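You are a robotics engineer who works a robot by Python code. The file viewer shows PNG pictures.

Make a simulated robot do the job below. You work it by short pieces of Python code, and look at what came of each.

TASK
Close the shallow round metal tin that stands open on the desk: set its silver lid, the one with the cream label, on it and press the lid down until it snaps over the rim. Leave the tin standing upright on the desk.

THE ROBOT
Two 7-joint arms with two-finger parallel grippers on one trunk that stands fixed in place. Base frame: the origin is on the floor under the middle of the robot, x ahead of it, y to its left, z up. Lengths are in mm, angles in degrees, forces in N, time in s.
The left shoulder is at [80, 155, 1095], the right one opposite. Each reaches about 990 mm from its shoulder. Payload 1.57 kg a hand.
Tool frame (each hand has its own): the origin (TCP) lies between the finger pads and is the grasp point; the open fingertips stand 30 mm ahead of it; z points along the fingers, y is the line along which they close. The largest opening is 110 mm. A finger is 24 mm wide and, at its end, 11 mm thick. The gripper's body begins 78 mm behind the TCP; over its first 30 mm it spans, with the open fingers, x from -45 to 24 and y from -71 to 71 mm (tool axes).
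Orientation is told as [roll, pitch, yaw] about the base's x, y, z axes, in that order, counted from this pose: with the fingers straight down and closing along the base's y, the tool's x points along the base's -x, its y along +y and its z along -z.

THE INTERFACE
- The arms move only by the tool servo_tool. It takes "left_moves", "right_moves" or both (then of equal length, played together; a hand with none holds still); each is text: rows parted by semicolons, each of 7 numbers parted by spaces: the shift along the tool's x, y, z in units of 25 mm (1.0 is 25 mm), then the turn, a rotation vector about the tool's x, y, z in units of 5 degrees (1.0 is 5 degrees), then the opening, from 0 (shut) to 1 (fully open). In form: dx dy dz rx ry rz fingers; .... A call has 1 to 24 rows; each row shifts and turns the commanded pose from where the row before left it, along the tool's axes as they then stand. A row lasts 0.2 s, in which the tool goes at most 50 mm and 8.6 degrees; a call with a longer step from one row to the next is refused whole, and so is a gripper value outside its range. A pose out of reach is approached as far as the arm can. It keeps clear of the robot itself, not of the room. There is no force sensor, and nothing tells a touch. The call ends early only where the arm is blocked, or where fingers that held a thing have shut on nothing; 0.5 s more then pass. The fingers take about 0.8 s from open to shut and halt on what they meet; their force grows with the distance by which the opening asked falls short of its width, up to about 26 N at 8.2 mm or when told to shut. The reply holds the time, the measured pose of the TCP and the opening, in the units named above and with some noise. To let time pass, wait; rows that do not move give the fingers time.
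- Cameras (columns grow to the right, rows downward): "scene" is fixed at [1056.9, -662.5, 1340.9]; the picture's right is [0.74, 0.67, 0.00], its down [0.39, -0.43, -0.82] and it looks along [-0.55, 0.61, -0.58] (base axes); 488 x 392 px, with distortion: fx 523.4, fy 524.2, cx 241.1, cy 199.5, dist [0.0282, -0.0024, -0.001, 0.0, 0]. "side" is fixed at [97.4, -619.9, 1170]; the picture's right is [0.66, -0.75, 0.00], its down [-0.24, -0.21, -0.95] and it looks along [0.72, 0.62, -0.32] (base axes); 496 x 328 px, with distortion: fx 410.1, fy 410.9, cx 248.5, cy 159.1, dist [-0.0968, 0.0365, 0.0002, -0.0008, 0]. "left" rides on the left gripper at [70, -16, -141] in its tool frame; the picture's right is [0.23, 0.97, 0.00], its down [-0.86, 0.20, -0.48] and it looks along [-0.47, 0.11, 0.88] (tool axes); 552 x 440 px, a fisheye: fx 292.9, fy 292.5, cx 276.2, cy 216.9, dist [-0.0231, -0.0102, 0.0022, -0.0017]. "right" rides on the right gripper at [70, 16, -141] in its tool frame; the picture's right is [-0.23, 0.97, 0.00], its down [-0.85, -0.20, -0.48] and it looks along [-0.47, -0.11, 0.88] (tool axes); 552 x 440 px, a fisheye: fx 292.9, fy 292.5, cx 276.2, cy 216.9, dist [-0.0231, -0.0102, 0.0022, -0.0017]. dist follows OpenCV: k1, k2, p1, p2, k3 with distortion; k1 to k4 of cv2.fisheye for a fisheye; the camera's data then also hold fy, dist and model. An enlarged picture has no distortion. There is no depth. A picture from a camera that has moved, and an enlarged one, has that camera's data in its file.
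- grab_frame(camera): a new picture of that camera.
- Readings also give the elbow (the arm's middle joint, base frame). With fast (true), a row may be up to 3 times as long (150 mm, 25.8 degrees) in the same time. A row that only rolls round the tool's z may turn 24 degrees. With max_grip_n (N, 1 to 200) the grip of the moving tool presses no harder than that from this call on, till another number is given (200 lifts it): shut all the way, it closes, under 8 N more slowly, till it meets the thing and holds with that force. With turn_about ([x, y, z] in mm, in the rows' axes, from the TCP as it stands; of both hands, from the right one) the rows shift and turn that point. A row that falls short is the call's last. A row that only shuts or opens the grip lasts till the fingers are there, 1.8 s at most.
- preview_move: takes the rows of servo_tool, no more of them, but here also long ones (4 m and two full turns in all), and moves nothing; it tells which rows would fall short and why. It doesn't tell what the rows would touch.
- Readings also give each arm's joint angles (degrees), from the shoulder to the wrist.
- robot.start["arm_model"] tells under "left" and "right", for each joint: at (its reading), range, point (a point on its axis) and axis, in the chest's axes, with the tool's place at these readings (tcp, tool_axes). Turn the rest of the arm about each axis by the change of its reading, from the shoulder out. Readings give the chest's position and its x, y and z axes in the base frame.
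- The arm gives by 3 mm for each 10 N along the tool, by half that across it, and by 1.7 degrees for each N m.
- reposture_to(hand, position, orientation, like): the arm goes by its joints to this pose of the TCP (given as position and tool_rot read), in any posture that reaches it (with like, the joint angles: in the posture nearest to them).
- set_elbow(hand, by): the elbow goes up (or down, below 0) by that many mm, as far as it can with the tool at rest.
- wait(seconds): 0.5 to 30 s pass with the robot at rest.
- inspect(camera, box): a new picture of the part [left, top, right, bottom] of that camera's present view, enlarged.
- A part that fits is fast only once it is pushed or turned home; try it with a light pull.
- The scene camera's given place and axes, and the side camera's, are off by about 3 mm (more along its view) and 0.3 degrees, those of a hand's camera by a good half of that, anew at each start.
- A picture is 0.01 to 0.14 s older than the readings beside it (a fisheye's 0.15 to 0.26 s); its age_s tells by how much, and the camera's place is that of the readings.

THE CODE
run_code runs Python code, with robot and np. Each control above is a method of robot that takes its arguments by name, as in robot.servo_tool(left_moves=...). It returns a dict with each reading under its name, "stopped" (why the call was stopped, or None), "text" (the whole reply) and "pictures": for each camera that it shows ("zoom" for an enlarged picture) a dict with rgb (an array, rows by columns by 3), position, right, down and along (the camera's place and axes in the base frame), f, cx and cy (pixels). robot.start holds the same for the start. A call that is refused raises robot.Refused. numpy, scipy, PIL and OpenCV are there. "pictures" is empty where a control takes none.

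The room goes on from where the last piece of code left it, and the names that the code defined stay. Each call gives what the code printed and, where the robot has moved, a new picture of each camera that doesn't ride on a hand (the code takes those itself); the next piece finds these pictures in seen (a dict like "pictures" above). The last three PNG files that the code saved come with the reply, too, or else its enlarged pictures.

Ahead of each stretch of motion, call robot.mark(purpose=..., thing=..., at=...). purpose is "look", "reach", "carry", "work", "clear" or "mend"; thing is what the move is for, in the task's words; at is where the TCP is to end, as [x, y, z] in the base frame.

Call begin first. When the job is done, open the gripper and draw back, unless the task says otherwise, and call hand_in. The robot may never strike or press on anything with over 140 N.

Request:
begin()

```text
The code runs in /workdir/runs/start0.
time_s: 0.0
left_position: [589.5, 195.9, 959.7]
left_tool_rot: [0.0, 0.0, 0.1]
left_opening: 110.0
left_joint angles: [-5.1, 29.6, -10.4, 103.8, -5.6, 46.4, -0.1]
left_elbow: [305.6, 193.8, 1414.5]
right_position: [556.7, -428.2, 1025.6]
right_tool_rot: [-0.1, 0.1, 0.0]
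right_opening: 110.0
right_joint angles: [26.9, 25.2, -0.2, 91.4, -9.3, 59.4, -22.6]
right_elbow: [259.1, -298.5, 1415.6]
chest position: [84.8, -1.0, 1093.6]
chest axes: [[1.0, -0.0002, -0.0033], [0.0002, 1.0, 0.0006], [0.0033, -0.0006, 1.0]]
at 0 s; pictures: scene, side
```

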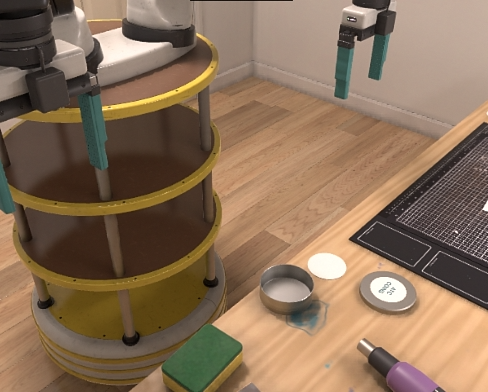

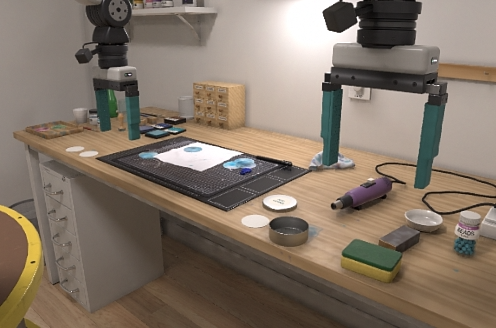

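```python
print(robot.start.keys())
for k,v in robot.start['pictures'].items():
    print(k,{a:b for a,b in v.items() if a!='rgb'})
print(robot.start['arm_model'])
z1=robot.inspect(camera='scene',box=[245,235,345,335])['pictures']['zoom']
z2=robot.inspect(camera='scene',box=[340,245,435,340])['pictures']['zoom']
z3=robot.inspect(camera='side',box=[235,180,325,260])['pictures']['zoom']
for z in (z1,z2,z3): print(z['rgb'].shape,{a:b for a,b in z.items() if a!='rgb'})
```

```text
dict_keys(['stopped', 'text', 'time_s', 'left_position', 'left_tool_rot', 'left_opening', 'left_joint angles', 'left_elbow', 'right_position', 'right_tool_rot', 'right_opening', 'right_joint angles', 'right_elbow', 'chest position', 'chest axes', 'pictures', 'arm_model'])
scene {'position': array([1056.9, -662.5, 1340.9]), 'right': array([0.7421, 0.6703, 0.    ]), 'down': array([ 0.3875, -0.4291, -0.8159]), 'along': array([-0.5469,  0.6055, -0.5782]), 'f': 523.4, 'cx': 241.1, 'cy': 199.5, 'fy': 524.2, 'dist': array([ 0.0282, -0.0024, -0.001 ,  0.    ,  0.    ]), 'model': 'radial', 'age_s': 0.048}
right {'position': array([ 487.7, -411.2, 1166.8]), 'right': array([2.274e-01, 9.738e-01, 3.000e-04]), 'down': array([ 0.8557, -0.2   ,  0.4772]), 'along': array([ 0.4648, -0.1083, -0.8788]), 'f': 292.9, 'cx': 276.2, 'cy': 216.9, 'fy': 292.5, 'dist': array([-0.0231, -0.0102,  0.0022, -0.0017]), 'model': 'fisheye', 'age_s': 0.208}
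left {'position': array([ 519.3,  181.2, 1100.9]), 'right': array([-2.257e-01,  9.742e-01, -4.000e-04]), 'down': array([0.8553, 0.1984, 0.4786]), 'along': array([ 0.4663,  0.1078, -0.8781]), 'f': 292.9, 'cx': 276.2, 'cy': 216.9, 'fy': 292.5, 'dist': array([-0.0231, -0.0102,  0.0022, -0.0017]), 'model': 'fisheye', 'age_s': 0.213}
side {'position': array([  97.4, -619.9, 1170. ]), 'right': array([ 0.6561, -0.7547,  0.    ]), 'down': array([-0.2379, -0.2068, -0.949 ]), 'along': array([ 0.7162,  0.6226, -0.3152]), 'f': 410.1, 'cx': 248.5, 'cy': 159.1, 'fy': 410.9, 'dist': array([-0.0968,  0.0365,  0.0002, -0.0008,  0.    ]), 'model': 'radial', 'age_s': 0.064}
{'left': {'at': [-5.13, 29.58, -10.39, 103.76, -5.57, 46.4, -0.09], 'range': [[-129.0, 129.0], [-84.0, 118.0], [-147.0, 147.0], [2.0, 147.0], [-164.0, 164.0], [-115.0, 115.0], [-172.0, 172.0]], 'point': [[-3.2, 131.6, -147.8], [-3.7, 155.6, 0.3], [53.8, 166.8, 102.3], [221.6, 193.9, 321.4], [328.9, 197.8, 273.1], [501.2, 198.0, 111.1], [501.7, 198.0, 41.1]], 'axis': [[-0.0033, 0.1599, 0.9871], [0.09, 0.9832, -0.1589], [-0.4888, -0.0954, -0.8672], [-0.0679, 0.9951, -0.0712], [-0.7285, -0.0007, 0.685], [-0.0014, 1.0, -0.0004], [-0.0064, 0.0004, 1.0]], 'slides': [False, False, False, False, False, False, False], 'tcp': [502.8, 197.9, -131.9], 'tool_axes': [[-1.0, 0.0001, -0.0064], [0.0001, 1.0, -0.0004], [0.0064, -0.0004, -1.0]]}, 'right': {'at': [26.91, 25.19, -0.2, 91.43, -9.32, 59.39, -22.61], 'range': [[-129.0, 129.0], [-84.0, 118.0], [-147.0, 147.0], [2.0, 147.0], [-164.0, 164.0], [-115.0, 115.0], [-172.0, 172.0]], 'point': [[-3.2, -130.6, -147.6], [-3.7, -154.4, 0.5], [40.6, -193.7, 102.1], [175.1, -298.4, 320.8], [279.2, -348.5, 297.5], [467.7, -426.8, 178.2], [468.1, -426.9, 108.2]], 'axis': [[0.0033, 0.1588, -0.9873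], [0.4521, 0.8804, 0.1431], [0.3766, -0.3338, 0.8641], [0.4548, 0.8793, 0.1414], [0.7974, -0.3314, -0.5043], [0.3846, 0.9231, 0.0016], [0.0058, -0.0007, -1.0]], 'slides': [False, False, False, False, False, False, False], 'tcp': [469.1, -427.0, -64.8], 'tool_axes': [[-1.0, 0.0002, -0.0058], [0.0002, 1.0, -0.0007], [0.0058, -0.0007, -1.0]]}}
(392, 488, 3) {'position': array([1056.9, -662.5, 1340.9]), 'right': array([0.7421, 0.6703, 0.    ]), 'down': array([ 0.3875, -0.4291, -0.8159]), 'along': array([-0.5469,  0.6055, -0.5782]), 'f': 2056.0, 'cx': 32.4, 'cy': -139.2, 'age_s': 0.048}
(392, 488, 3) {'position': array([1056.9, -662.5, 1340.9]), 'right': array([0.7421, 0.6703, 0.    ]), 'down': array([ 0.3875, -0.4291, -0.8159]), 'along': array([-0.5469,  0.6055, -0.5782]), 'f': 2165.3, 'cx': -359.8, 'cy': -187.5, 'age_s': 0.048}
(324, 496, 3) {'position': array([  97.4, -619.9, 1170. ]), 'right': array([ 0.6561, -0.7547,  0.    ]), 'down': array([-0.2379, -0.2068, -0.949 ]), 'along': array([ 0.7162,  0.6226, -0.3152]), 'f': 1647.8, 'cx': 120.0, 'cy': -84.0, 'age_s': 0.064}
at 0 s; pictures: 002_zoom.png, 003_zoom.png, 004_zoom.png
```

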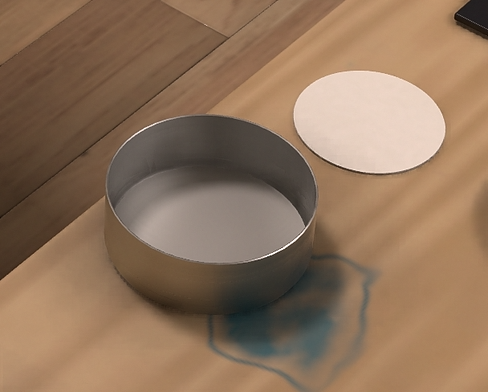

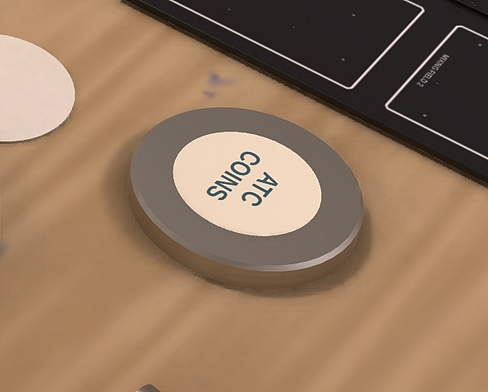

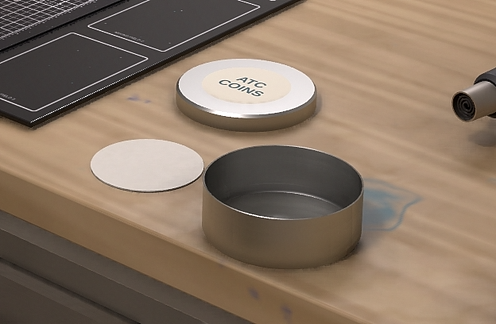

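```python
from PIL import Image
import cv2
def ray(c,u,v):
    fy=c.get('fy',c['f'])
    K=np.array([[c['f'],0,c['cx']],[0,fy,c['cy']],[0,0,1]])
    p=np.array([[[u,v]]],float)
    if c.get('model')=='fisheye':
        q=cv2.fisheye.undistortPoints(p,K,np.array(c['dist']))[0,0]
    elif 'dist' in c:
        q=cv2.undistortPoints(p,K,np.array(c['dist']))[0,0]
    else:
        q=[(u-c['cx'])/c['f'],(v-c['cy'])/fy]
    d=q[0]*c['right']+q[1]*c['down']+c['along']
    return d/np.linalg.norm(d)
def proj(c,P):
    P=np.atleast_2d(P).astype(float)-c['position']
    X=np.stack([P@c['right'],P@c['down'],P@c['along']],1)
    fy=c.get('fy',c['f'])
    K=np.array([[c['f'],0,c['cx']],[0,fy,c['cy']],[0,0,1]])
    if c.get('model')=='fisheye':
        return cv2.fisheye.projectPoints(X[None],np.zeros(3),np.zeros(3),K,np.array(c['dist']))[0][0]
    d=np.array(c['dist']) if 'dist' in c else np.zeros(5)
    return cv2.projectPoints(X,np.zeros(3),np.zeros(3),K,d)[0][:,0]
def tri(obs):
    A=np.zeros((3,3));b=np.zeros(3)
    for c,u,v in obs:
        d=ray(c,u,v);M=np.eye(3)-np.outer(d,d);A+=M;b+=M@c['position']
    P=np.linalg.solve(A,b)
    return P,[float(np.linalg.norm(np.cross(P-c['position'],ray(c,u,v)))) for c,u,v in obs]
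def onz(c,u,v,z):
    d=ray(c,u,v);return c['position']+d*(z-c['position'][2])/d[2]
print('tin rim',tri([(z1,212,189),(z3,283.5,182)]))
print('lid',tri([(z2,247,183),(z3,246,85)]))
print('disc',tri([(z1,369,121),(z3,147,164)]))
r0=robot.grab_frame(camera='right')['pictures']['right']
l0=robot.grab_frame(camera='left')['pictures']['left']
Image.fromarray(r0['rgb']).resize((1104,880),Image.LANCZOS).save('r0.png')
Image.fromarray(l0['rgb']).save('l0.png')
```

```text
tin rim (array([ 721.88731006, -187.63372965,  776.19440956]), [0.11024320108300034, 0.11024320108310197])
lid (array([835.91868787, -78.88795932, 759.26385989]), [0.18642034352825057, 0.18642034352821316])
disc (array([730.61888677, -89.44259754, 750.26209952]), [0.15026804405528651, 0.15026804405517943])
at 0 s; pictures: r0.png, l0.png
```

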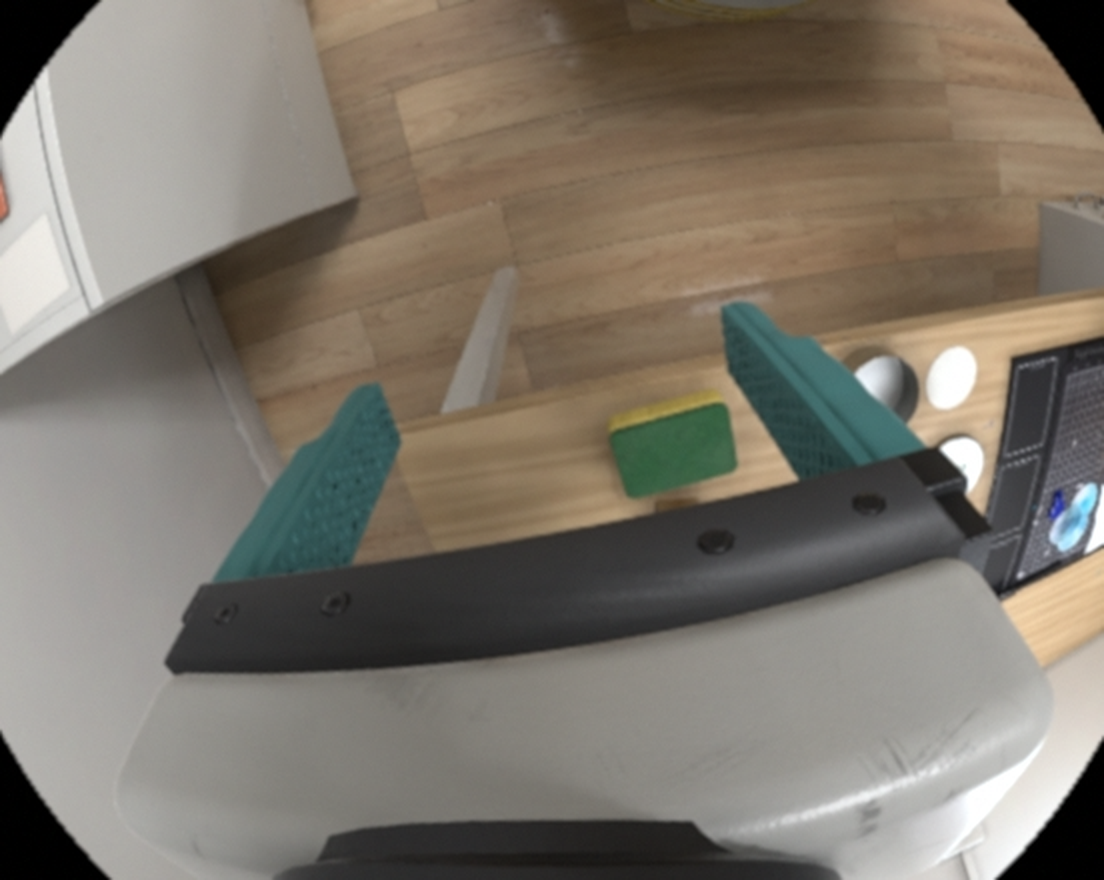

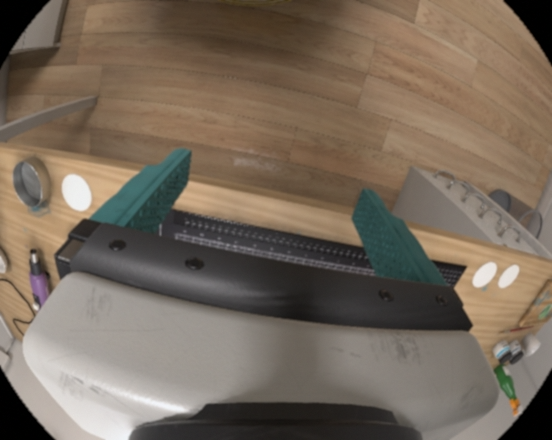

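```python
def zoom(cam,P,w,h=None):
    c=robot.start['pictures'][cam] if cam in('scene','side') else robot.grab_frame(camera=cam)['pictures'][cam]
    u,v=proj(c,P)[0]
    H,W=c['rgb'].shape[:2]
    h=h or w*H/W
    return robot.inspect(camera=cam,box=[int(round(u-w/2)),int(round(v-h/2)),int(round(u+w/2)),int(round(v+h/2))])['pictures']['zoom']
ts=zoom('scene',[722,-188,765],80); td=zoom('side',[722,-188,765],80)
ls=zoom('scene',[836,-79,755],80); ld=zoom('side',[836,-79,755],80)
def circ(c,r,n=120,nrm=None):
    a=np.linspace(0,2*np.pi,n,endpoint=False)
    return np.array(c)+r*np.stack([np.cos(a),np.sin(a),0*a],1)
def draw(c,curves,s=2,name=None):
    im=cv2.resize(c['rgb'],None,fx=s,fy=s,interpolation=cv2.INTER_CUBIC).copy()
    cols=[(255,0,0),(0,255,0),(0,100,255),(255,255,0),(255,0,255)]
    for i,P in enumerate(curves):
        for u,v in proj(c,P):
            cv2.circle(im,(int(round((u+.5)*s-.5)),int(round((v+.5)*s-.5))),1,cols[i%5],-1)
    if name: Image.fromarray(im).save(name)
    return im
Image.fromarray(np.vstack([draw(ts,[]),draw(ls,[])])).save('a.png')
Image.fromarray(np.vstack([draw(td,[]),draw(ld,[])])).save('b.png')
```

```text
at 0 s; pictures: a.png, b.png
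```

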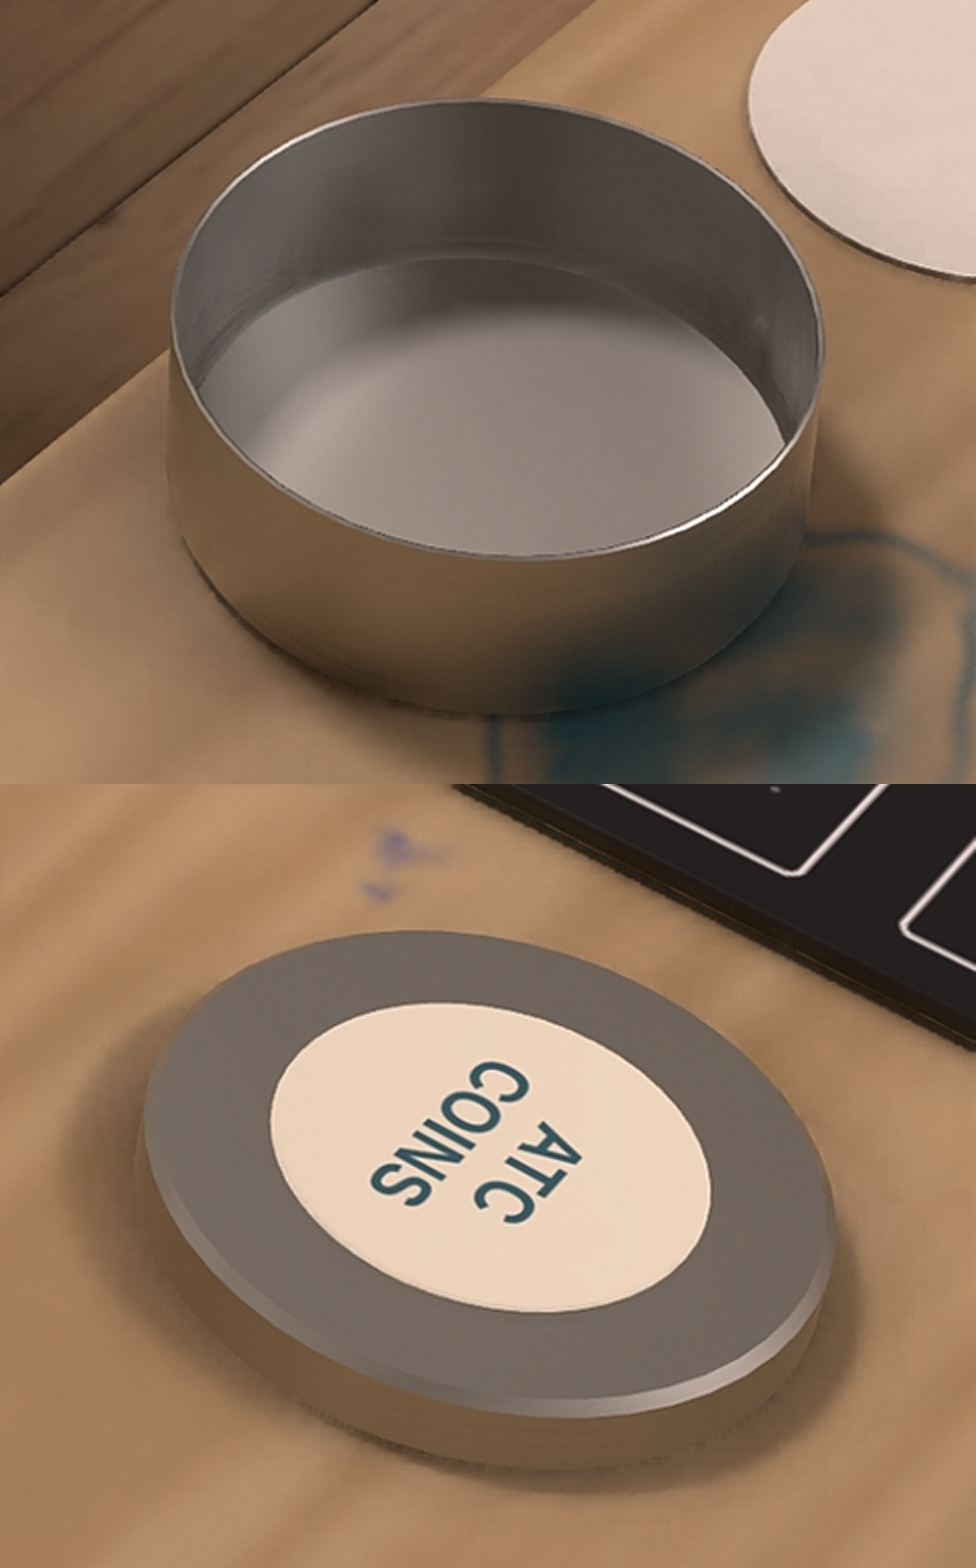

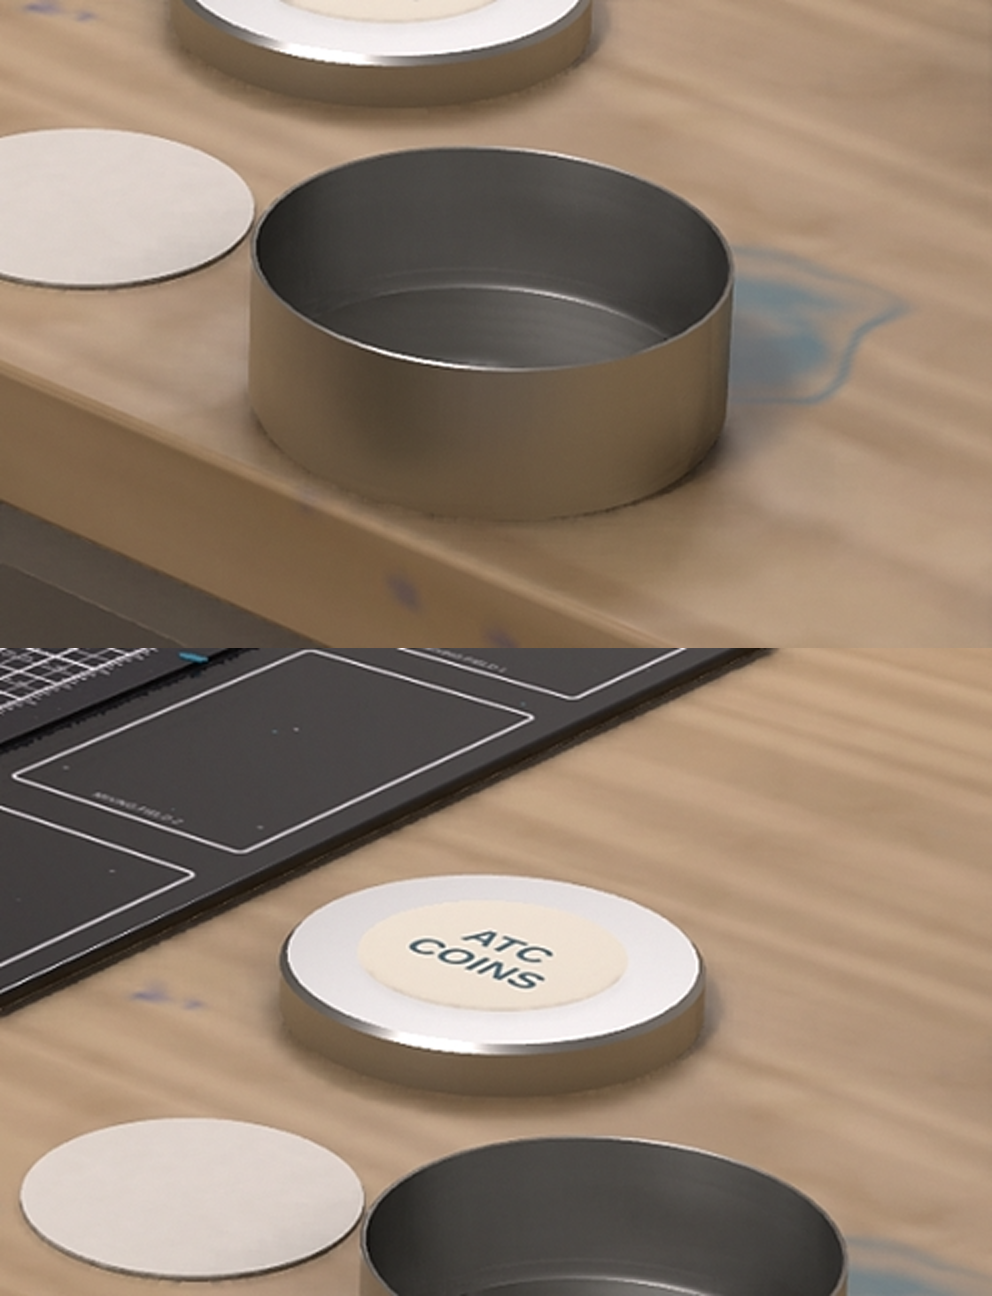

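```python
from scipy.optimize import least_squares
def P2(pts,oy=0,s=2): return [((u+.5)/s-.5,(v-oy+.5)/s-.5) for u,v in pts]
def fitc(obs,x0,fix={}):
    names=['x','y','z','r'];free=[i for i in range(4) if names[i] not in fix]
    def full(p):
        x=np.array(x0,float)
        for i,n in enumerate(names):
            if n in fix:x[i]=fix[n]
        x[free]=p;return x
    def res(p):
        x=full(p);out=[]
        for c,pts in obs:
            for u,v in pts:
                out.append(np.linalg.norm(onz(c,u,v,x[2])[:2]-x[:2])-x[3])
        return out
    s=least_squares(res,np.array(x0,float)[free],loss='soft_l1',f_scale=.3);return full(s.x),float(np.std(s.fun))
rim_s=P2([(171,315),(480,97),(825,345),(520,561),(250,163),(700,157),(290,494),(750,492),(195,400),(790,250)])
rim_d=P2([(251,247),(475,146),(735,272),(510,372),(330,342),(660,348),(330,168),(650,180)])
T,e=fitc([(ts,rim_s),(td,rim_d)],[722,-188,776,40]);print(T,e)
lab_s=P2([(270,1122),(440,1002),(711,1192),(540,1312),(330,1032),(620,1059),(350,1244),(670,1274)],784)
lab_d=P2([(357,953),(490,899),(628,957),(495,1010)],648)
Lb,e=fitc([(ls,lab_s),(ld,lab_d)],[836,-79,759,28]);print(Lb,e)
out_s=P2([(144,1125),(570,1418),(835,1240),(300,1345),(760,1370),(190,1250)],784)
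out_d=P2([(279,965),(707,968),(495,1055),(350,1028),(640,1030)],648)
Lo,e=fitc([(ls,out_s),(ld,out_d)],[836,-79,759,42]);print(Lo,e)
bot_s=P2([(570,1470),(400,1443),(740,1430)],784);bot_d=P2([(495,1096),(380,1081),(620,1078)],648)
print(fitc([(ls,bot_s),(ld,bot_d)],Lo,dict(x=Lo[0],y=Lo[1],r=Lo[3])))
print(fitc([(ts,P2([(510,714),(300,662),(700,667)])),(td,P2([(500,520),(650,497),(350,492)]))],T,dict(x=T[0],y=T[1],r=T[3])))
cur=[circ(T[:3],T[3]),circ([*T[:2],749],T[3]),circ(Lo[:3],Lo[3]),circ([*Lo[:2],749],Lo[3]),circ(Lb[:3],Lb[3])]
Image.fromarray(np.vstack([draw(ts,cur),draw(ls,cur)])).save('a.png')
Image.fromarray(np.vstack([draw(td,cur),draw(ld,cur)])).save('b.png')
```

```text
[ 721.25666328 -187.39233531  777.16394033   41.13408227] 0.4281887873582277
[835.86879229 -79.00672146 759.7773044   26.92222228] 0.3303748408333146
[835.7108668  -79.23071342 757.80044722  42.69823109] 0.6161255012590382
(array([835.7108668 , -79.23071342, 749.06020784,  42.69823109]), 0.9032108344821276)
(array([ 721.25666328, -187.39233531,  750.02518929,   41.13408227]), 0.15086825540914103)
at 0 s; pictures: a.png, b.png
```

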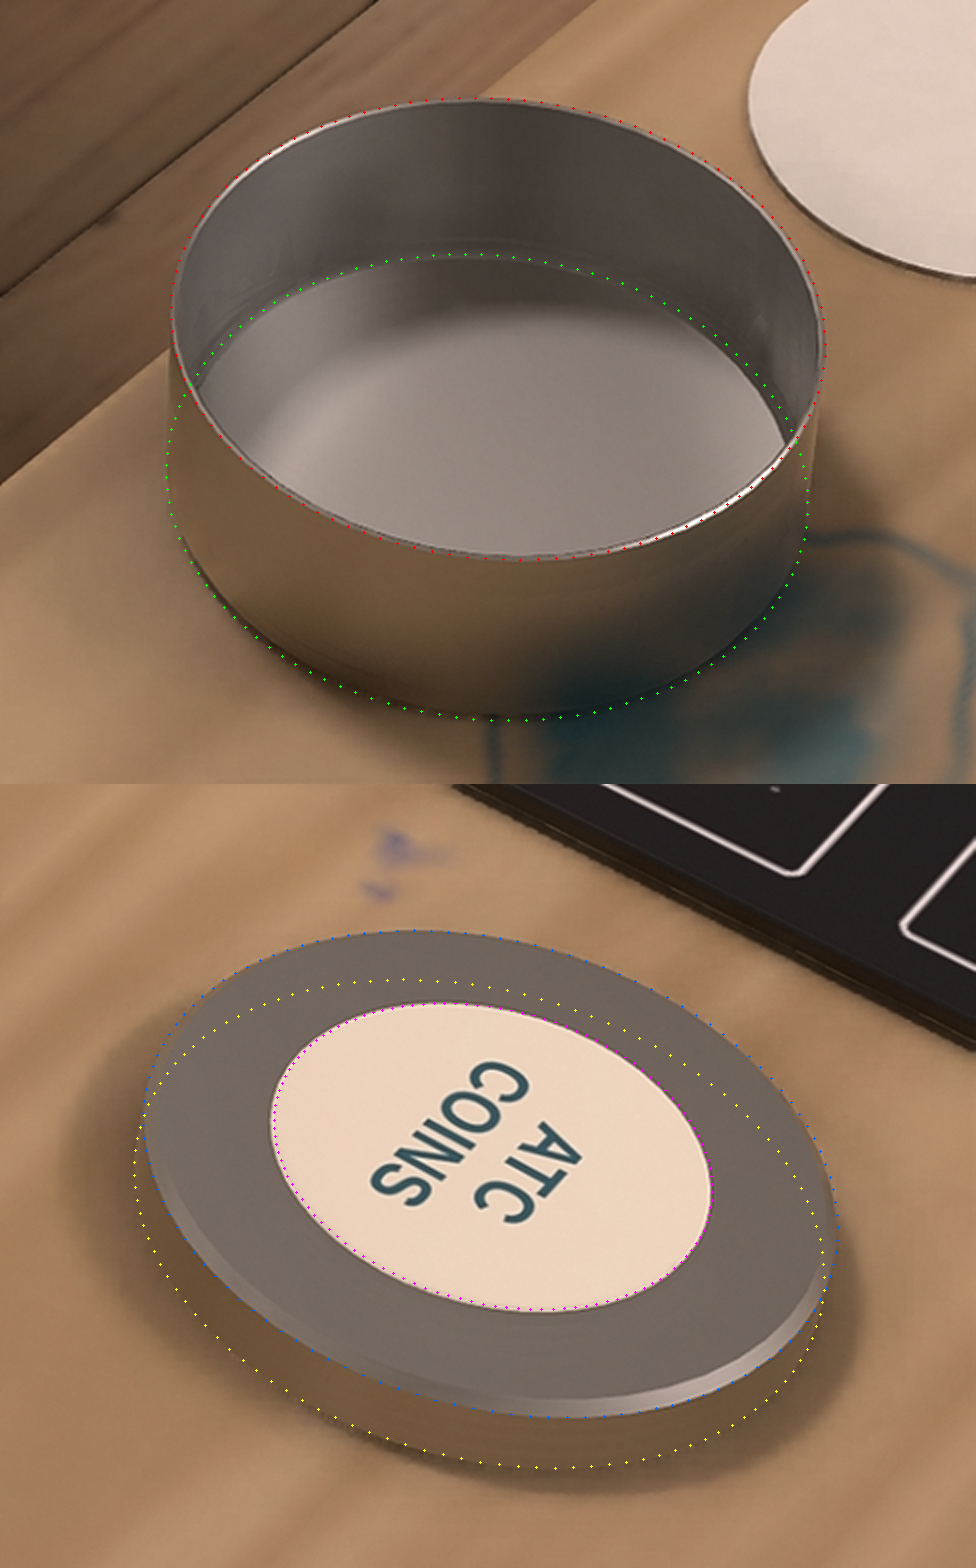

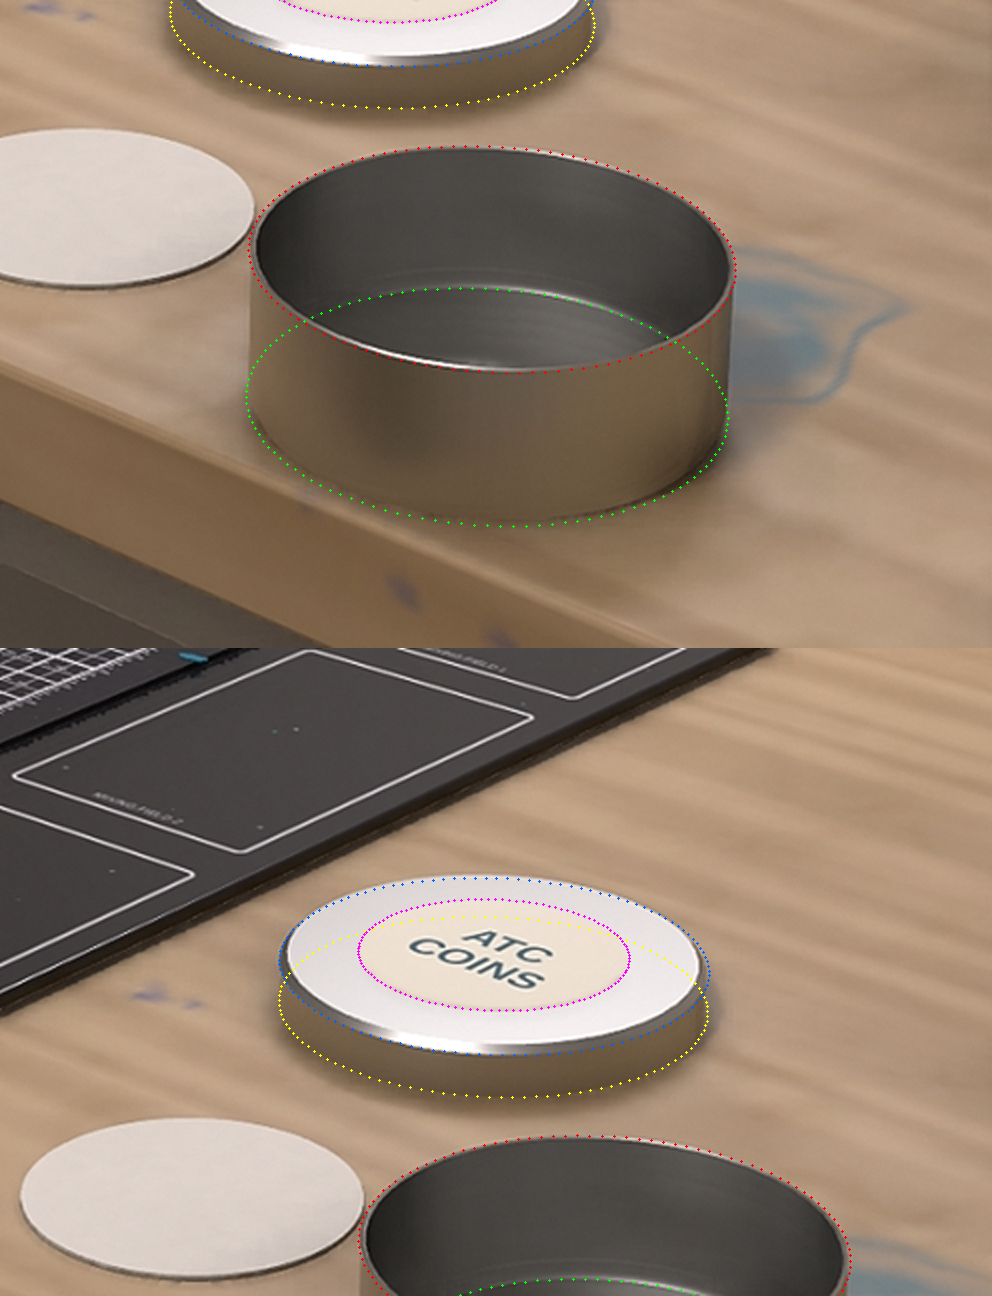

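```python
from scipy.spatial.transform import Rotation as Rot
R0=np.diag([-1.,1,-1])
def Rof(rpy): return Rot.from_euler('xyz',rpy,degrees=True).as_matrix()@R0
def fing(p,rpy,op):
    R=Rof(rpy);out=[]
    for s in(-1,1):
        pts=[]
        cs=[(-12,op/2),(12,op/2),(12,op/2+11),(-12,op/2+11)]
        for i in range(4):
            a,b=np.array(cs[i]),np.array(cs[(i+1)%4])
            for t in np.linspace(0,1,12,endpoint=False):
                q=a+(b-a)*t;pts.append([q[0],s*q[1],30])
            for z in np.arange(0,30,2): pts.append([a[0],s*a[1],z])
        out.append(np.array(pts)@R.T+p)
    return out
st=robot.start
fr=fing(st['right_position'],st['right_tool_rot'],110);fl=fing(st['left_position'],st['left_tool_rot'],110)
a=zoom('side',[556.7,-428.2,1015],150); b=zoom('scene',[589.5,195.9,945],80); c=zoom('scene',[556.7,-368,1010],80); d=zoom('side',[589.5,195.9,945],80)
Image.fromarray(np.vstack([draw(a,fr),draw(d,fl)])).save('a.png')
Image.fromarray(np.vstack([draw(b,fl),draw(c,fr)])).save('b.png')
```

```text
at 0 s; pictures: a.png, b.png
```

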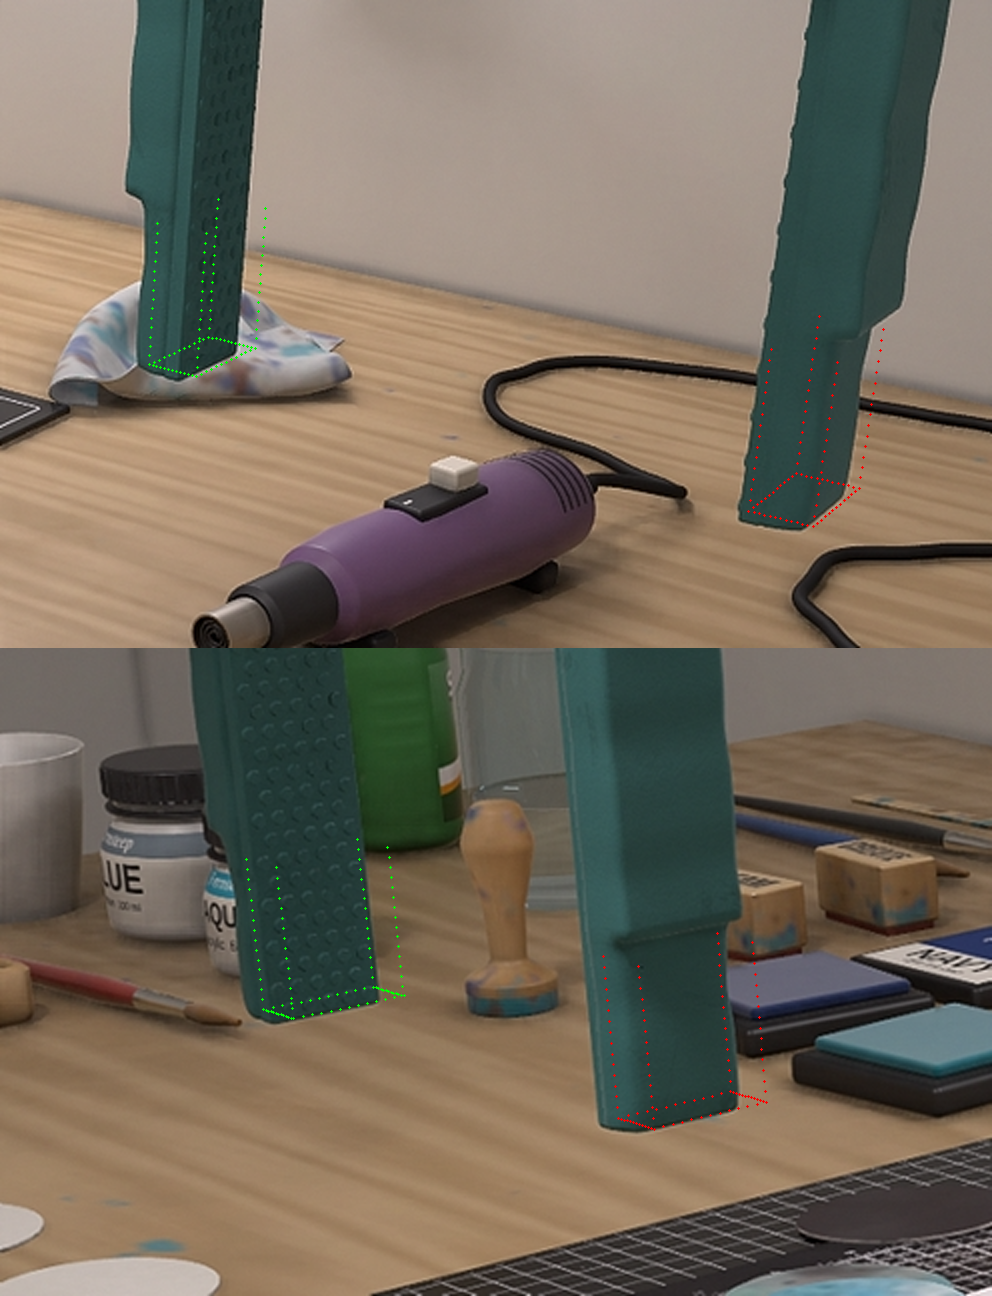

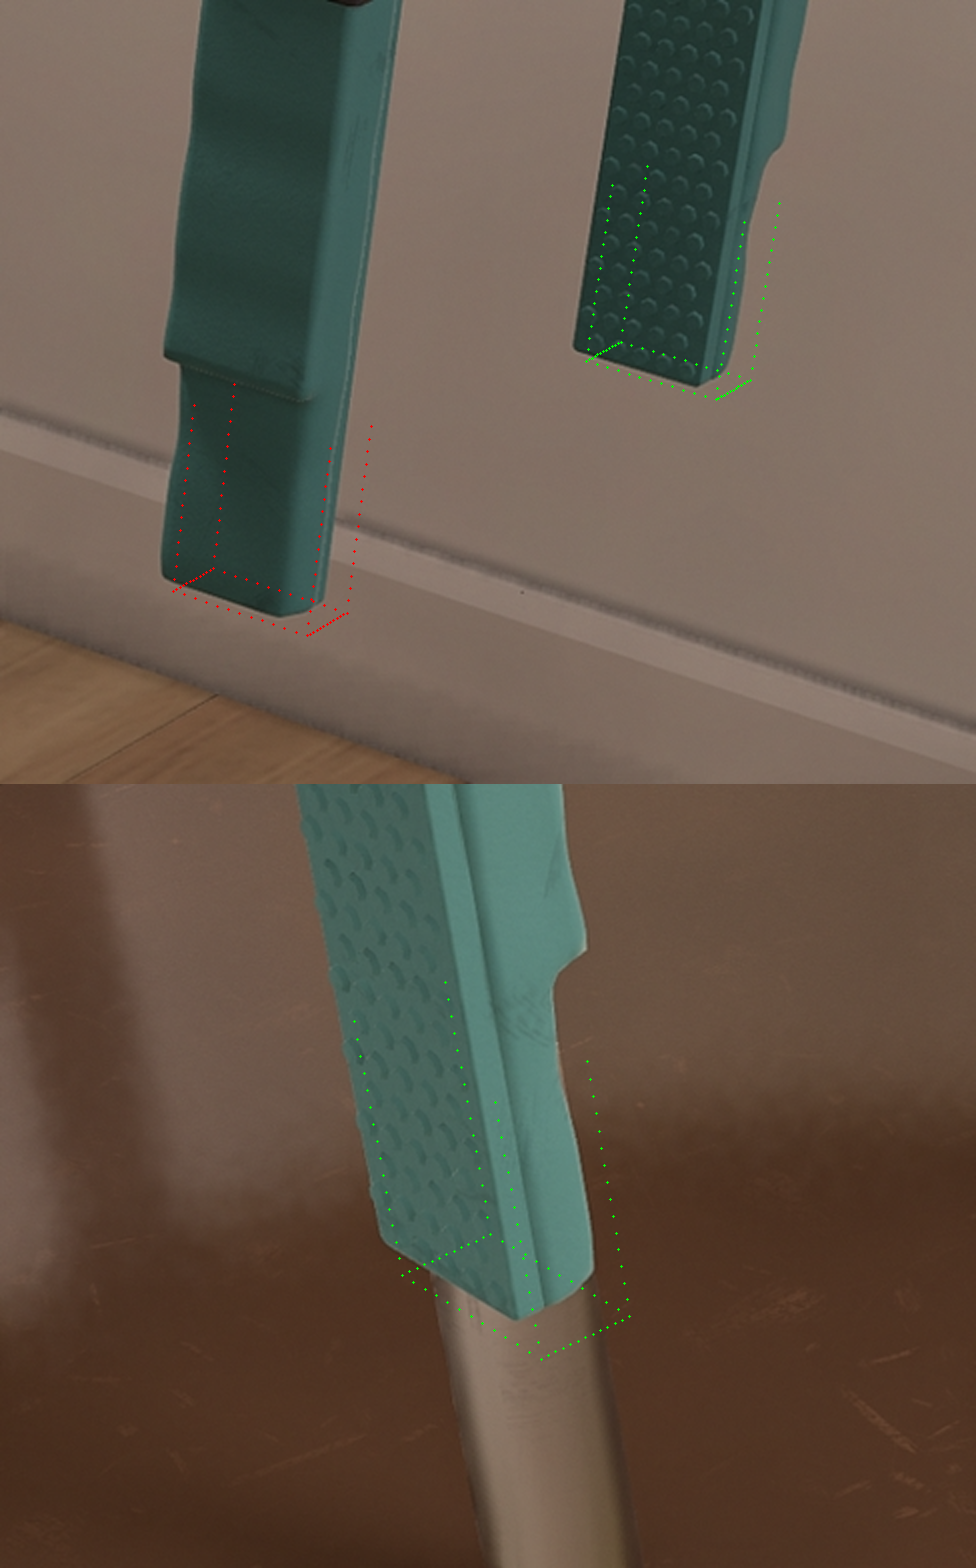

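```python
cmd_p=np.array(st['right_position'],float);cmd_R=Rof(st['right_tool_rot'])
def rows_for(poses,p=None,R=None):
    p=cmd_p.copy() if p is None else p;R=cmd_R.copy() if R is None else R;out=[]
    for q,Q,g in poses:
        d=R.T@(np.array(q)-p)/25;w=Rot.from_matrix(R.T@Q).as_rotvec(degrees=True)/5
        out.append(' '.join('%.4f'%x for x in[*d,*w,g]));p=np.array(q,float);R=Q
    return '; '.join(out)
def ease(n):
    t=np.arange(1,n+1)/n;return t*t*(3-2*t)
def bez(ctrl,Ra,Rb,n,g0,g1=None):
    g1=g0 if g1 is None else g1
    w=Rot.from_matrix(Ra.T@Rb).as_rotvec();out=[]
    for s in ease(n):
        P=np.array(ctrl,float)
        while len(P)>1:P=P[:-1]*(1-s)+P[1:]*s
        out.append((P[0],Ra@Rot.from_rotvec(w*s).as_matrix(),g0+(g1-g0)*s))
    return out
def go(poses,**kw):
    global cmd_p,cmd_R,last
    last=robot.servo_tool(right_moves=rows_for(poses),**kw)
    cmd_p=np.array(poses[-1][0],float);cmd_R=poses[-1][1]
    print('cmd',cmd_p.round(1),'stopped',last['stopped'],last['time_s'],last['right_position'],last['right_tool_rot'],last['right_opening'],last['right_joint angles'])
    return last
for pit in(0,-4,-6,-8,-10,-12):
    Rg=Rof([0,pit,0]);tip=np.array([840,-79,750.]);g=tip-30*Rg[:,2]
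    ps=bez([cmd_p,g+[0,0,150],g],cmd_R,Rg,22,1)
    print(pit,robot.preview_move(right_moves=rows_for(ps))['text'])
```

```text
0 right hand would fall short: row 16, 17, 19 (row 16: the arm is stretched; short by 16.0 mm and 0.0 degrees; no clear posture reaches the last pose from here; it does with the tool turned by [21.0, -21.0, 0.0] degrees about the base axes)
-4 every row is in reach
-6 every row is in reach
-8 every row is in reach
-10 every row is in reach
-12 every row is in reach
at 0 s; pictures: scene, side
```

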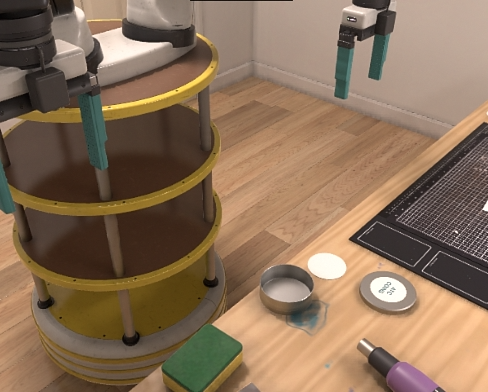

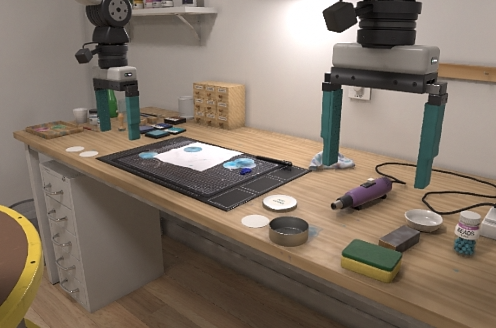

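```python
sc=st['pictures']['scene']
print('mat edge',onz(sc,350,242,749),onz(sc,487,308,749),'gun nozzle',onz(sc,365,346,775))
Rg=Rof([0,-8,0])
tip=np.array([839.5,-78.5,778.]);h=tip-30*Rg[:,2]
robot.mark(purpose='reach',thing='silver lid with the cream label',at=[835.3,-78.5,781])
r=go(bez([cmd_p,h+[0,0,130],h],cmd_R,Rg,19,1))
fr=fing(r['right_position'],r['right_tool_rot'],r['right_opening'])
hs=zoom('scene',[836,-79,772],100);hd=zoom('side',[836,-79,772],80)
hr=robot.grab_frame(camera='right')['pictures']['right']
draw(hs,fr,name='a.png');draw(hd,fr,name='b.png');draw(hr,fr+[circ(Lb[:3],Lb[3]),circ(T[:3],T[3])],name='c.png');
```

```text
mat edge [724.99799969 -10.22987036 749.        ] [961.05198798  -4.1107727  749.        ] gun nozzle [ 871.61112611 -210.072755    775.        ]
cmd [835.3 -78.5 807.7] stopped None 4.3 [836.4, -76.0, 808.2] [0.2, -7.8, -0.1] 110.0 [-5.5, 76.3, 0.3, 38.2, -11.6, 58.7, 10.5]
at 4 s; pictures: scene, side, a.png, b.png, c.png
```

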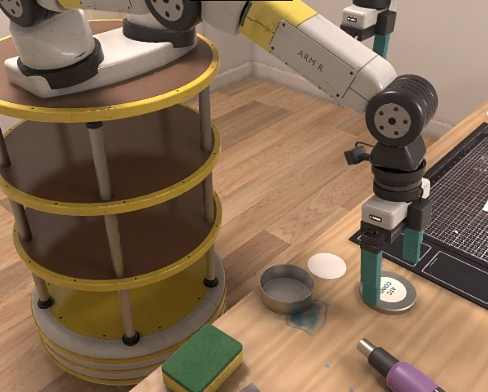

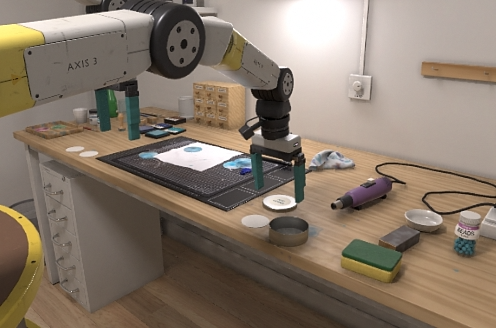

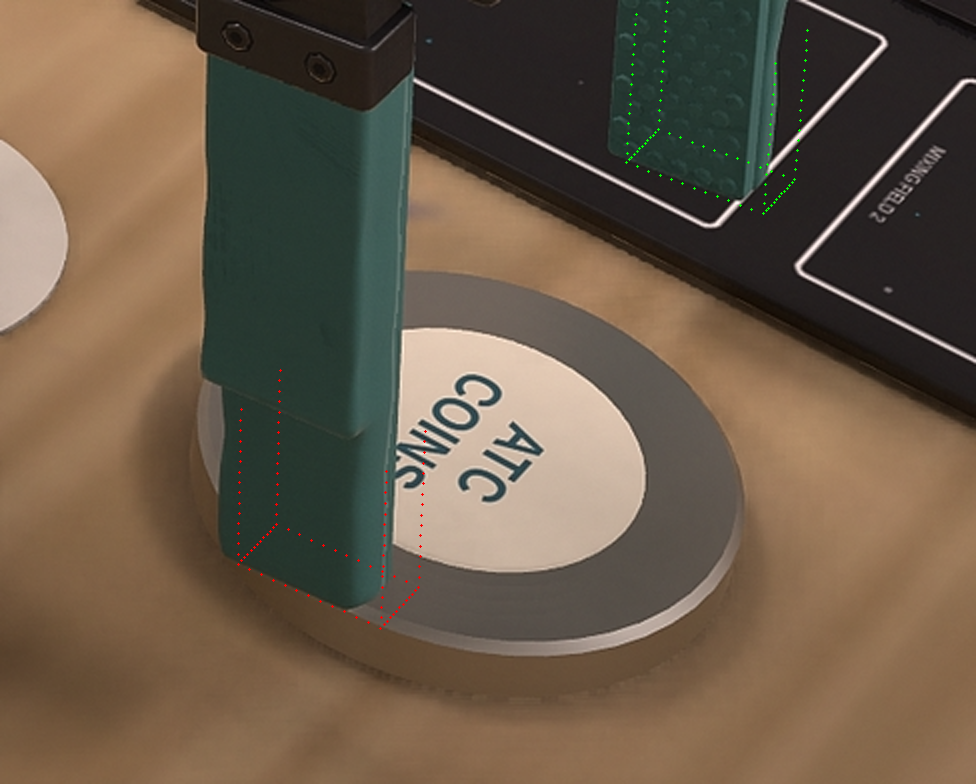

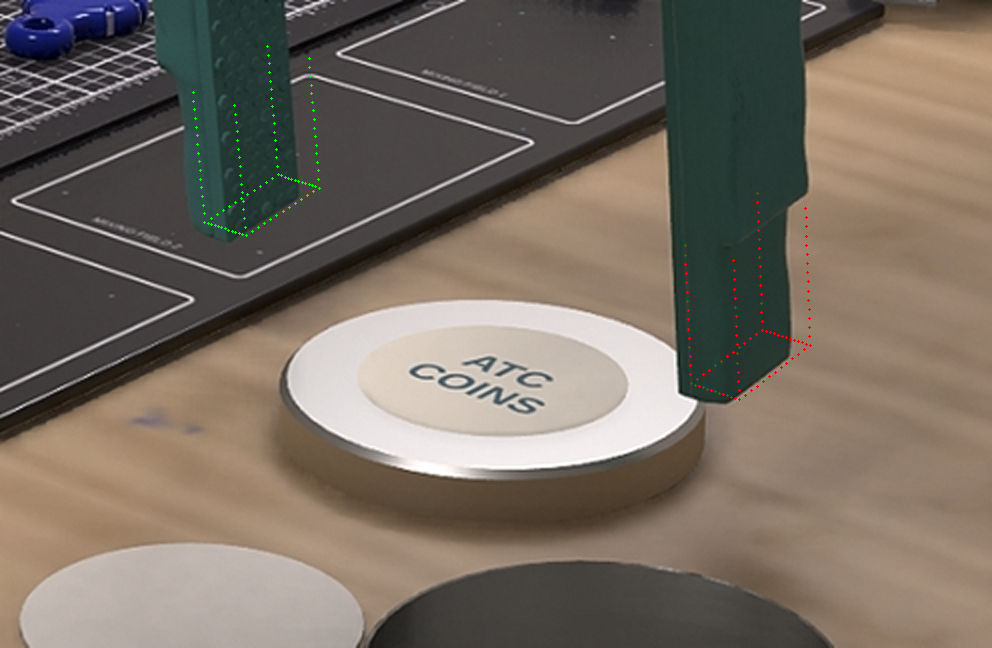

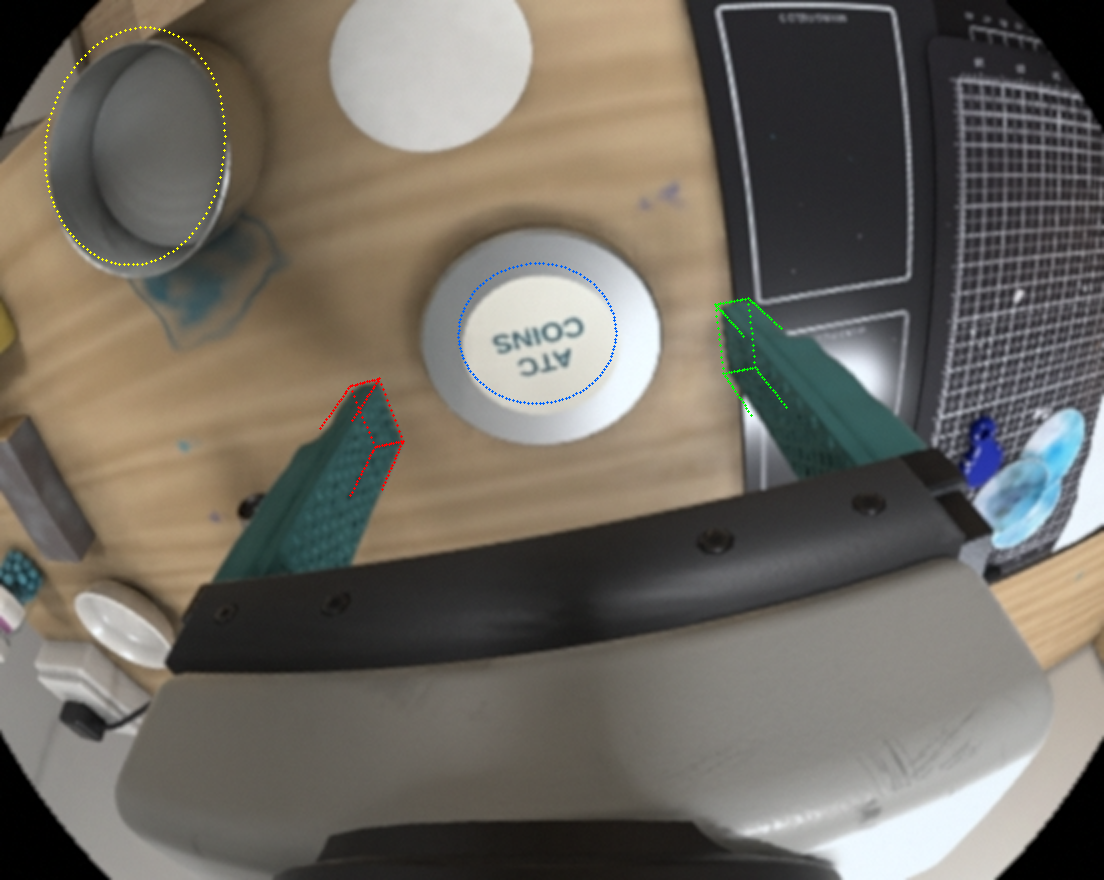

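```python
def tp(r,q): return np.array(r['right_position'])+Rof(r['right_tool_rot'])@np.array(q,float)
A,e1=tri([(hs,*P2([(609,152)])[0]),(hd,*P2([(229,243)])[0])])
B,e2=tri([(hs,*P2([(742,202)])[0]),(hd,*P2([(300,199)])[0])])
print(A,B,e1,e2,np.linalg.norm(A-B));print('model',tp(r,[12,55,30]),tp(r,[-12,55,30]))
print('bias robot-cam',tp(r,[0,55,30])-(A+B)/2)
g=robot.grab_frame(camera='right');print(g['text'])
hz=zoom('right',[840,-79,759],220)
tz=zoom('right',[726,-187,777],170)
f1=zoom('scene',tp(r,[0,55,25])-[4,0,0],60);f2=zoom('scene',tp(r,[0,-60,25])-[4,0,0],60)
draw(hz,fr,name='a.png');draw(tz,[],name='b.png')
Image.fromarray(np.vstack([draw(f1,[]),draw(f2,[])])).save('c.png')
```

```text
[825.00521618 -19.51759061 776.17727334] [848.13919407 -19.2707664  778.79968376] [0.045634449636323786, 0.04563444963624322] [0.19954435736530363, 0.19954435736517143] 23.283446722182884
model [828.65260001 -20.88200983 777.03936854] [852.43051196 -20.92351016 780.29654228]
bias robot-cam [ 3.96935086 -1.50858149  1.17947686]
taken
Traceback (most recent call last):
  File "code8", line 9, in <module>
    tz=zoom('right',[726,-187,777],170)
  File "code3", line 7, in zoom
    return robot.inspect(camera=cam,box=[int(round(u-w/2)),int(round(v-h/2)),int(round(u+w/2)),int(round(v+h/2))])['pictures']['zoom']
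           ~~~~~~~~~~~~~^^^^^^^^^^^^^^^^^^^^^^^^^^^^^^^^^^^^^^^^^^^^^^^^^^^^^^^^^^^^^^^^^^^^^^^^^^^^^^^^^^^^^^^^^^
Refused: -21 is not a number from 0 to 552
at 4 s; pictures: 029_zoom.png
```

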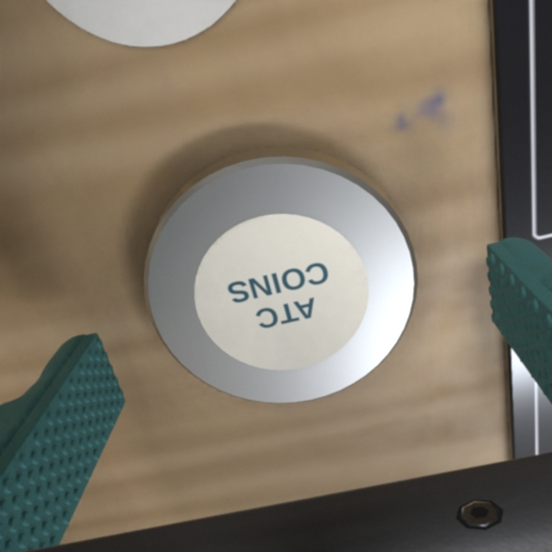

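```python
from scipy.ndimage import map_coordinates,gaussian_filter
def edgepts(c,C,rad,span=3,n=72,chan=None,sign=0,angs=None):
    im=c['rgb'].astype(float)
    im=np.stack([gaussian_filter(im[...,k],.8) for k in range(3)],-1)
    out=[];angs=np.linspace(0,360,n,endpoint=False) if angs is None else angs
    for a in np.radians(angs):
        rr=np.linspace(rad-span,rad+span,81)
        uv=proj(c,np.array(C)+np.outer(rr,[np.cos(a),np.sin(a),0]))
        v=np.stack([map_coordinates(im[...,k],[uv[:,1],uv[:,0]],order=3) for k in range(3)],1)
        gr=np.gradient(v,axis=0)
        gm=np.linalg.norm(gr,axis=1) if chan is None else gr@np.array(chan)
        i=gm.argmax()
        if 1<i<79: out.append(tuple(uv[i]))
    return out
ch=[-1,0,1]
ps_=edgepts(ls,Lb[:3],27,chan=[-1,-1,-1]);pd_=edgepts(ld,Lb[:3],27,chan=ch)
Lb,e=fitc([(ls,ps_),(ld,pd_)],Lb);print('label fixed cams',Lb,e)
print(fitc([(ls,ps_)],Lb,dict(z=Lb[2])),fitc([(ld,pd_)],Lb,dict(z=Lb[2])))
ph=edgepts(hz,[839.8,-79.5,760.5],27,chan=ch)
for rr in(26.8,27,27.2): print('hand cam',fitc([(hz,ph)],Lb,dict(r=rr)))
f1=zoom('scene',tp(r,[0,55,25])-[4,0,0],60);f2=zoom('scene',tp(r,[0,-60,25])-[4,0,0],60)
f3=zoom('side',tp(r,[0,0,25])-[4,0,0],60)
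bias=np.array([4,-1.2,1.0])
frb=[f-bias for f in fr]
draw(hz,fr+[circ(Lb[:3]+bias,27)],name='a.png')
draw(f3,frb,name='b.png')
Image.fromarray(np.vstack([draw(f1,frb),draw(f2,frb)])).save('c.png')
```

```text
label fixed cams [835.60232343 -79.09039227 759.61347404  26.96305007] 0.18002800104109798
(array([835.63297417, -79.23703524, 759.61347404,  27.05587299]), 0.06098901064030895) (array([835.58063174, -78.93445014, 759.61347404,  26.86594853]), 0.13620389013423934)
hand cam (array([839.56544465, -78.24173494, 762.57422133,  26.8       ]), 0.07851511517175751)
hand cam (array([840.24728257, -78.38009462, 761.25757657,  27.        ]), 0.07910125581786545)
hand cam (array([840.92912056, -78.51845413, 759.94093126,  27.2       ]), 0.0796874022284546)
at 4 s; pictures: a.png, b.png, c.png
```

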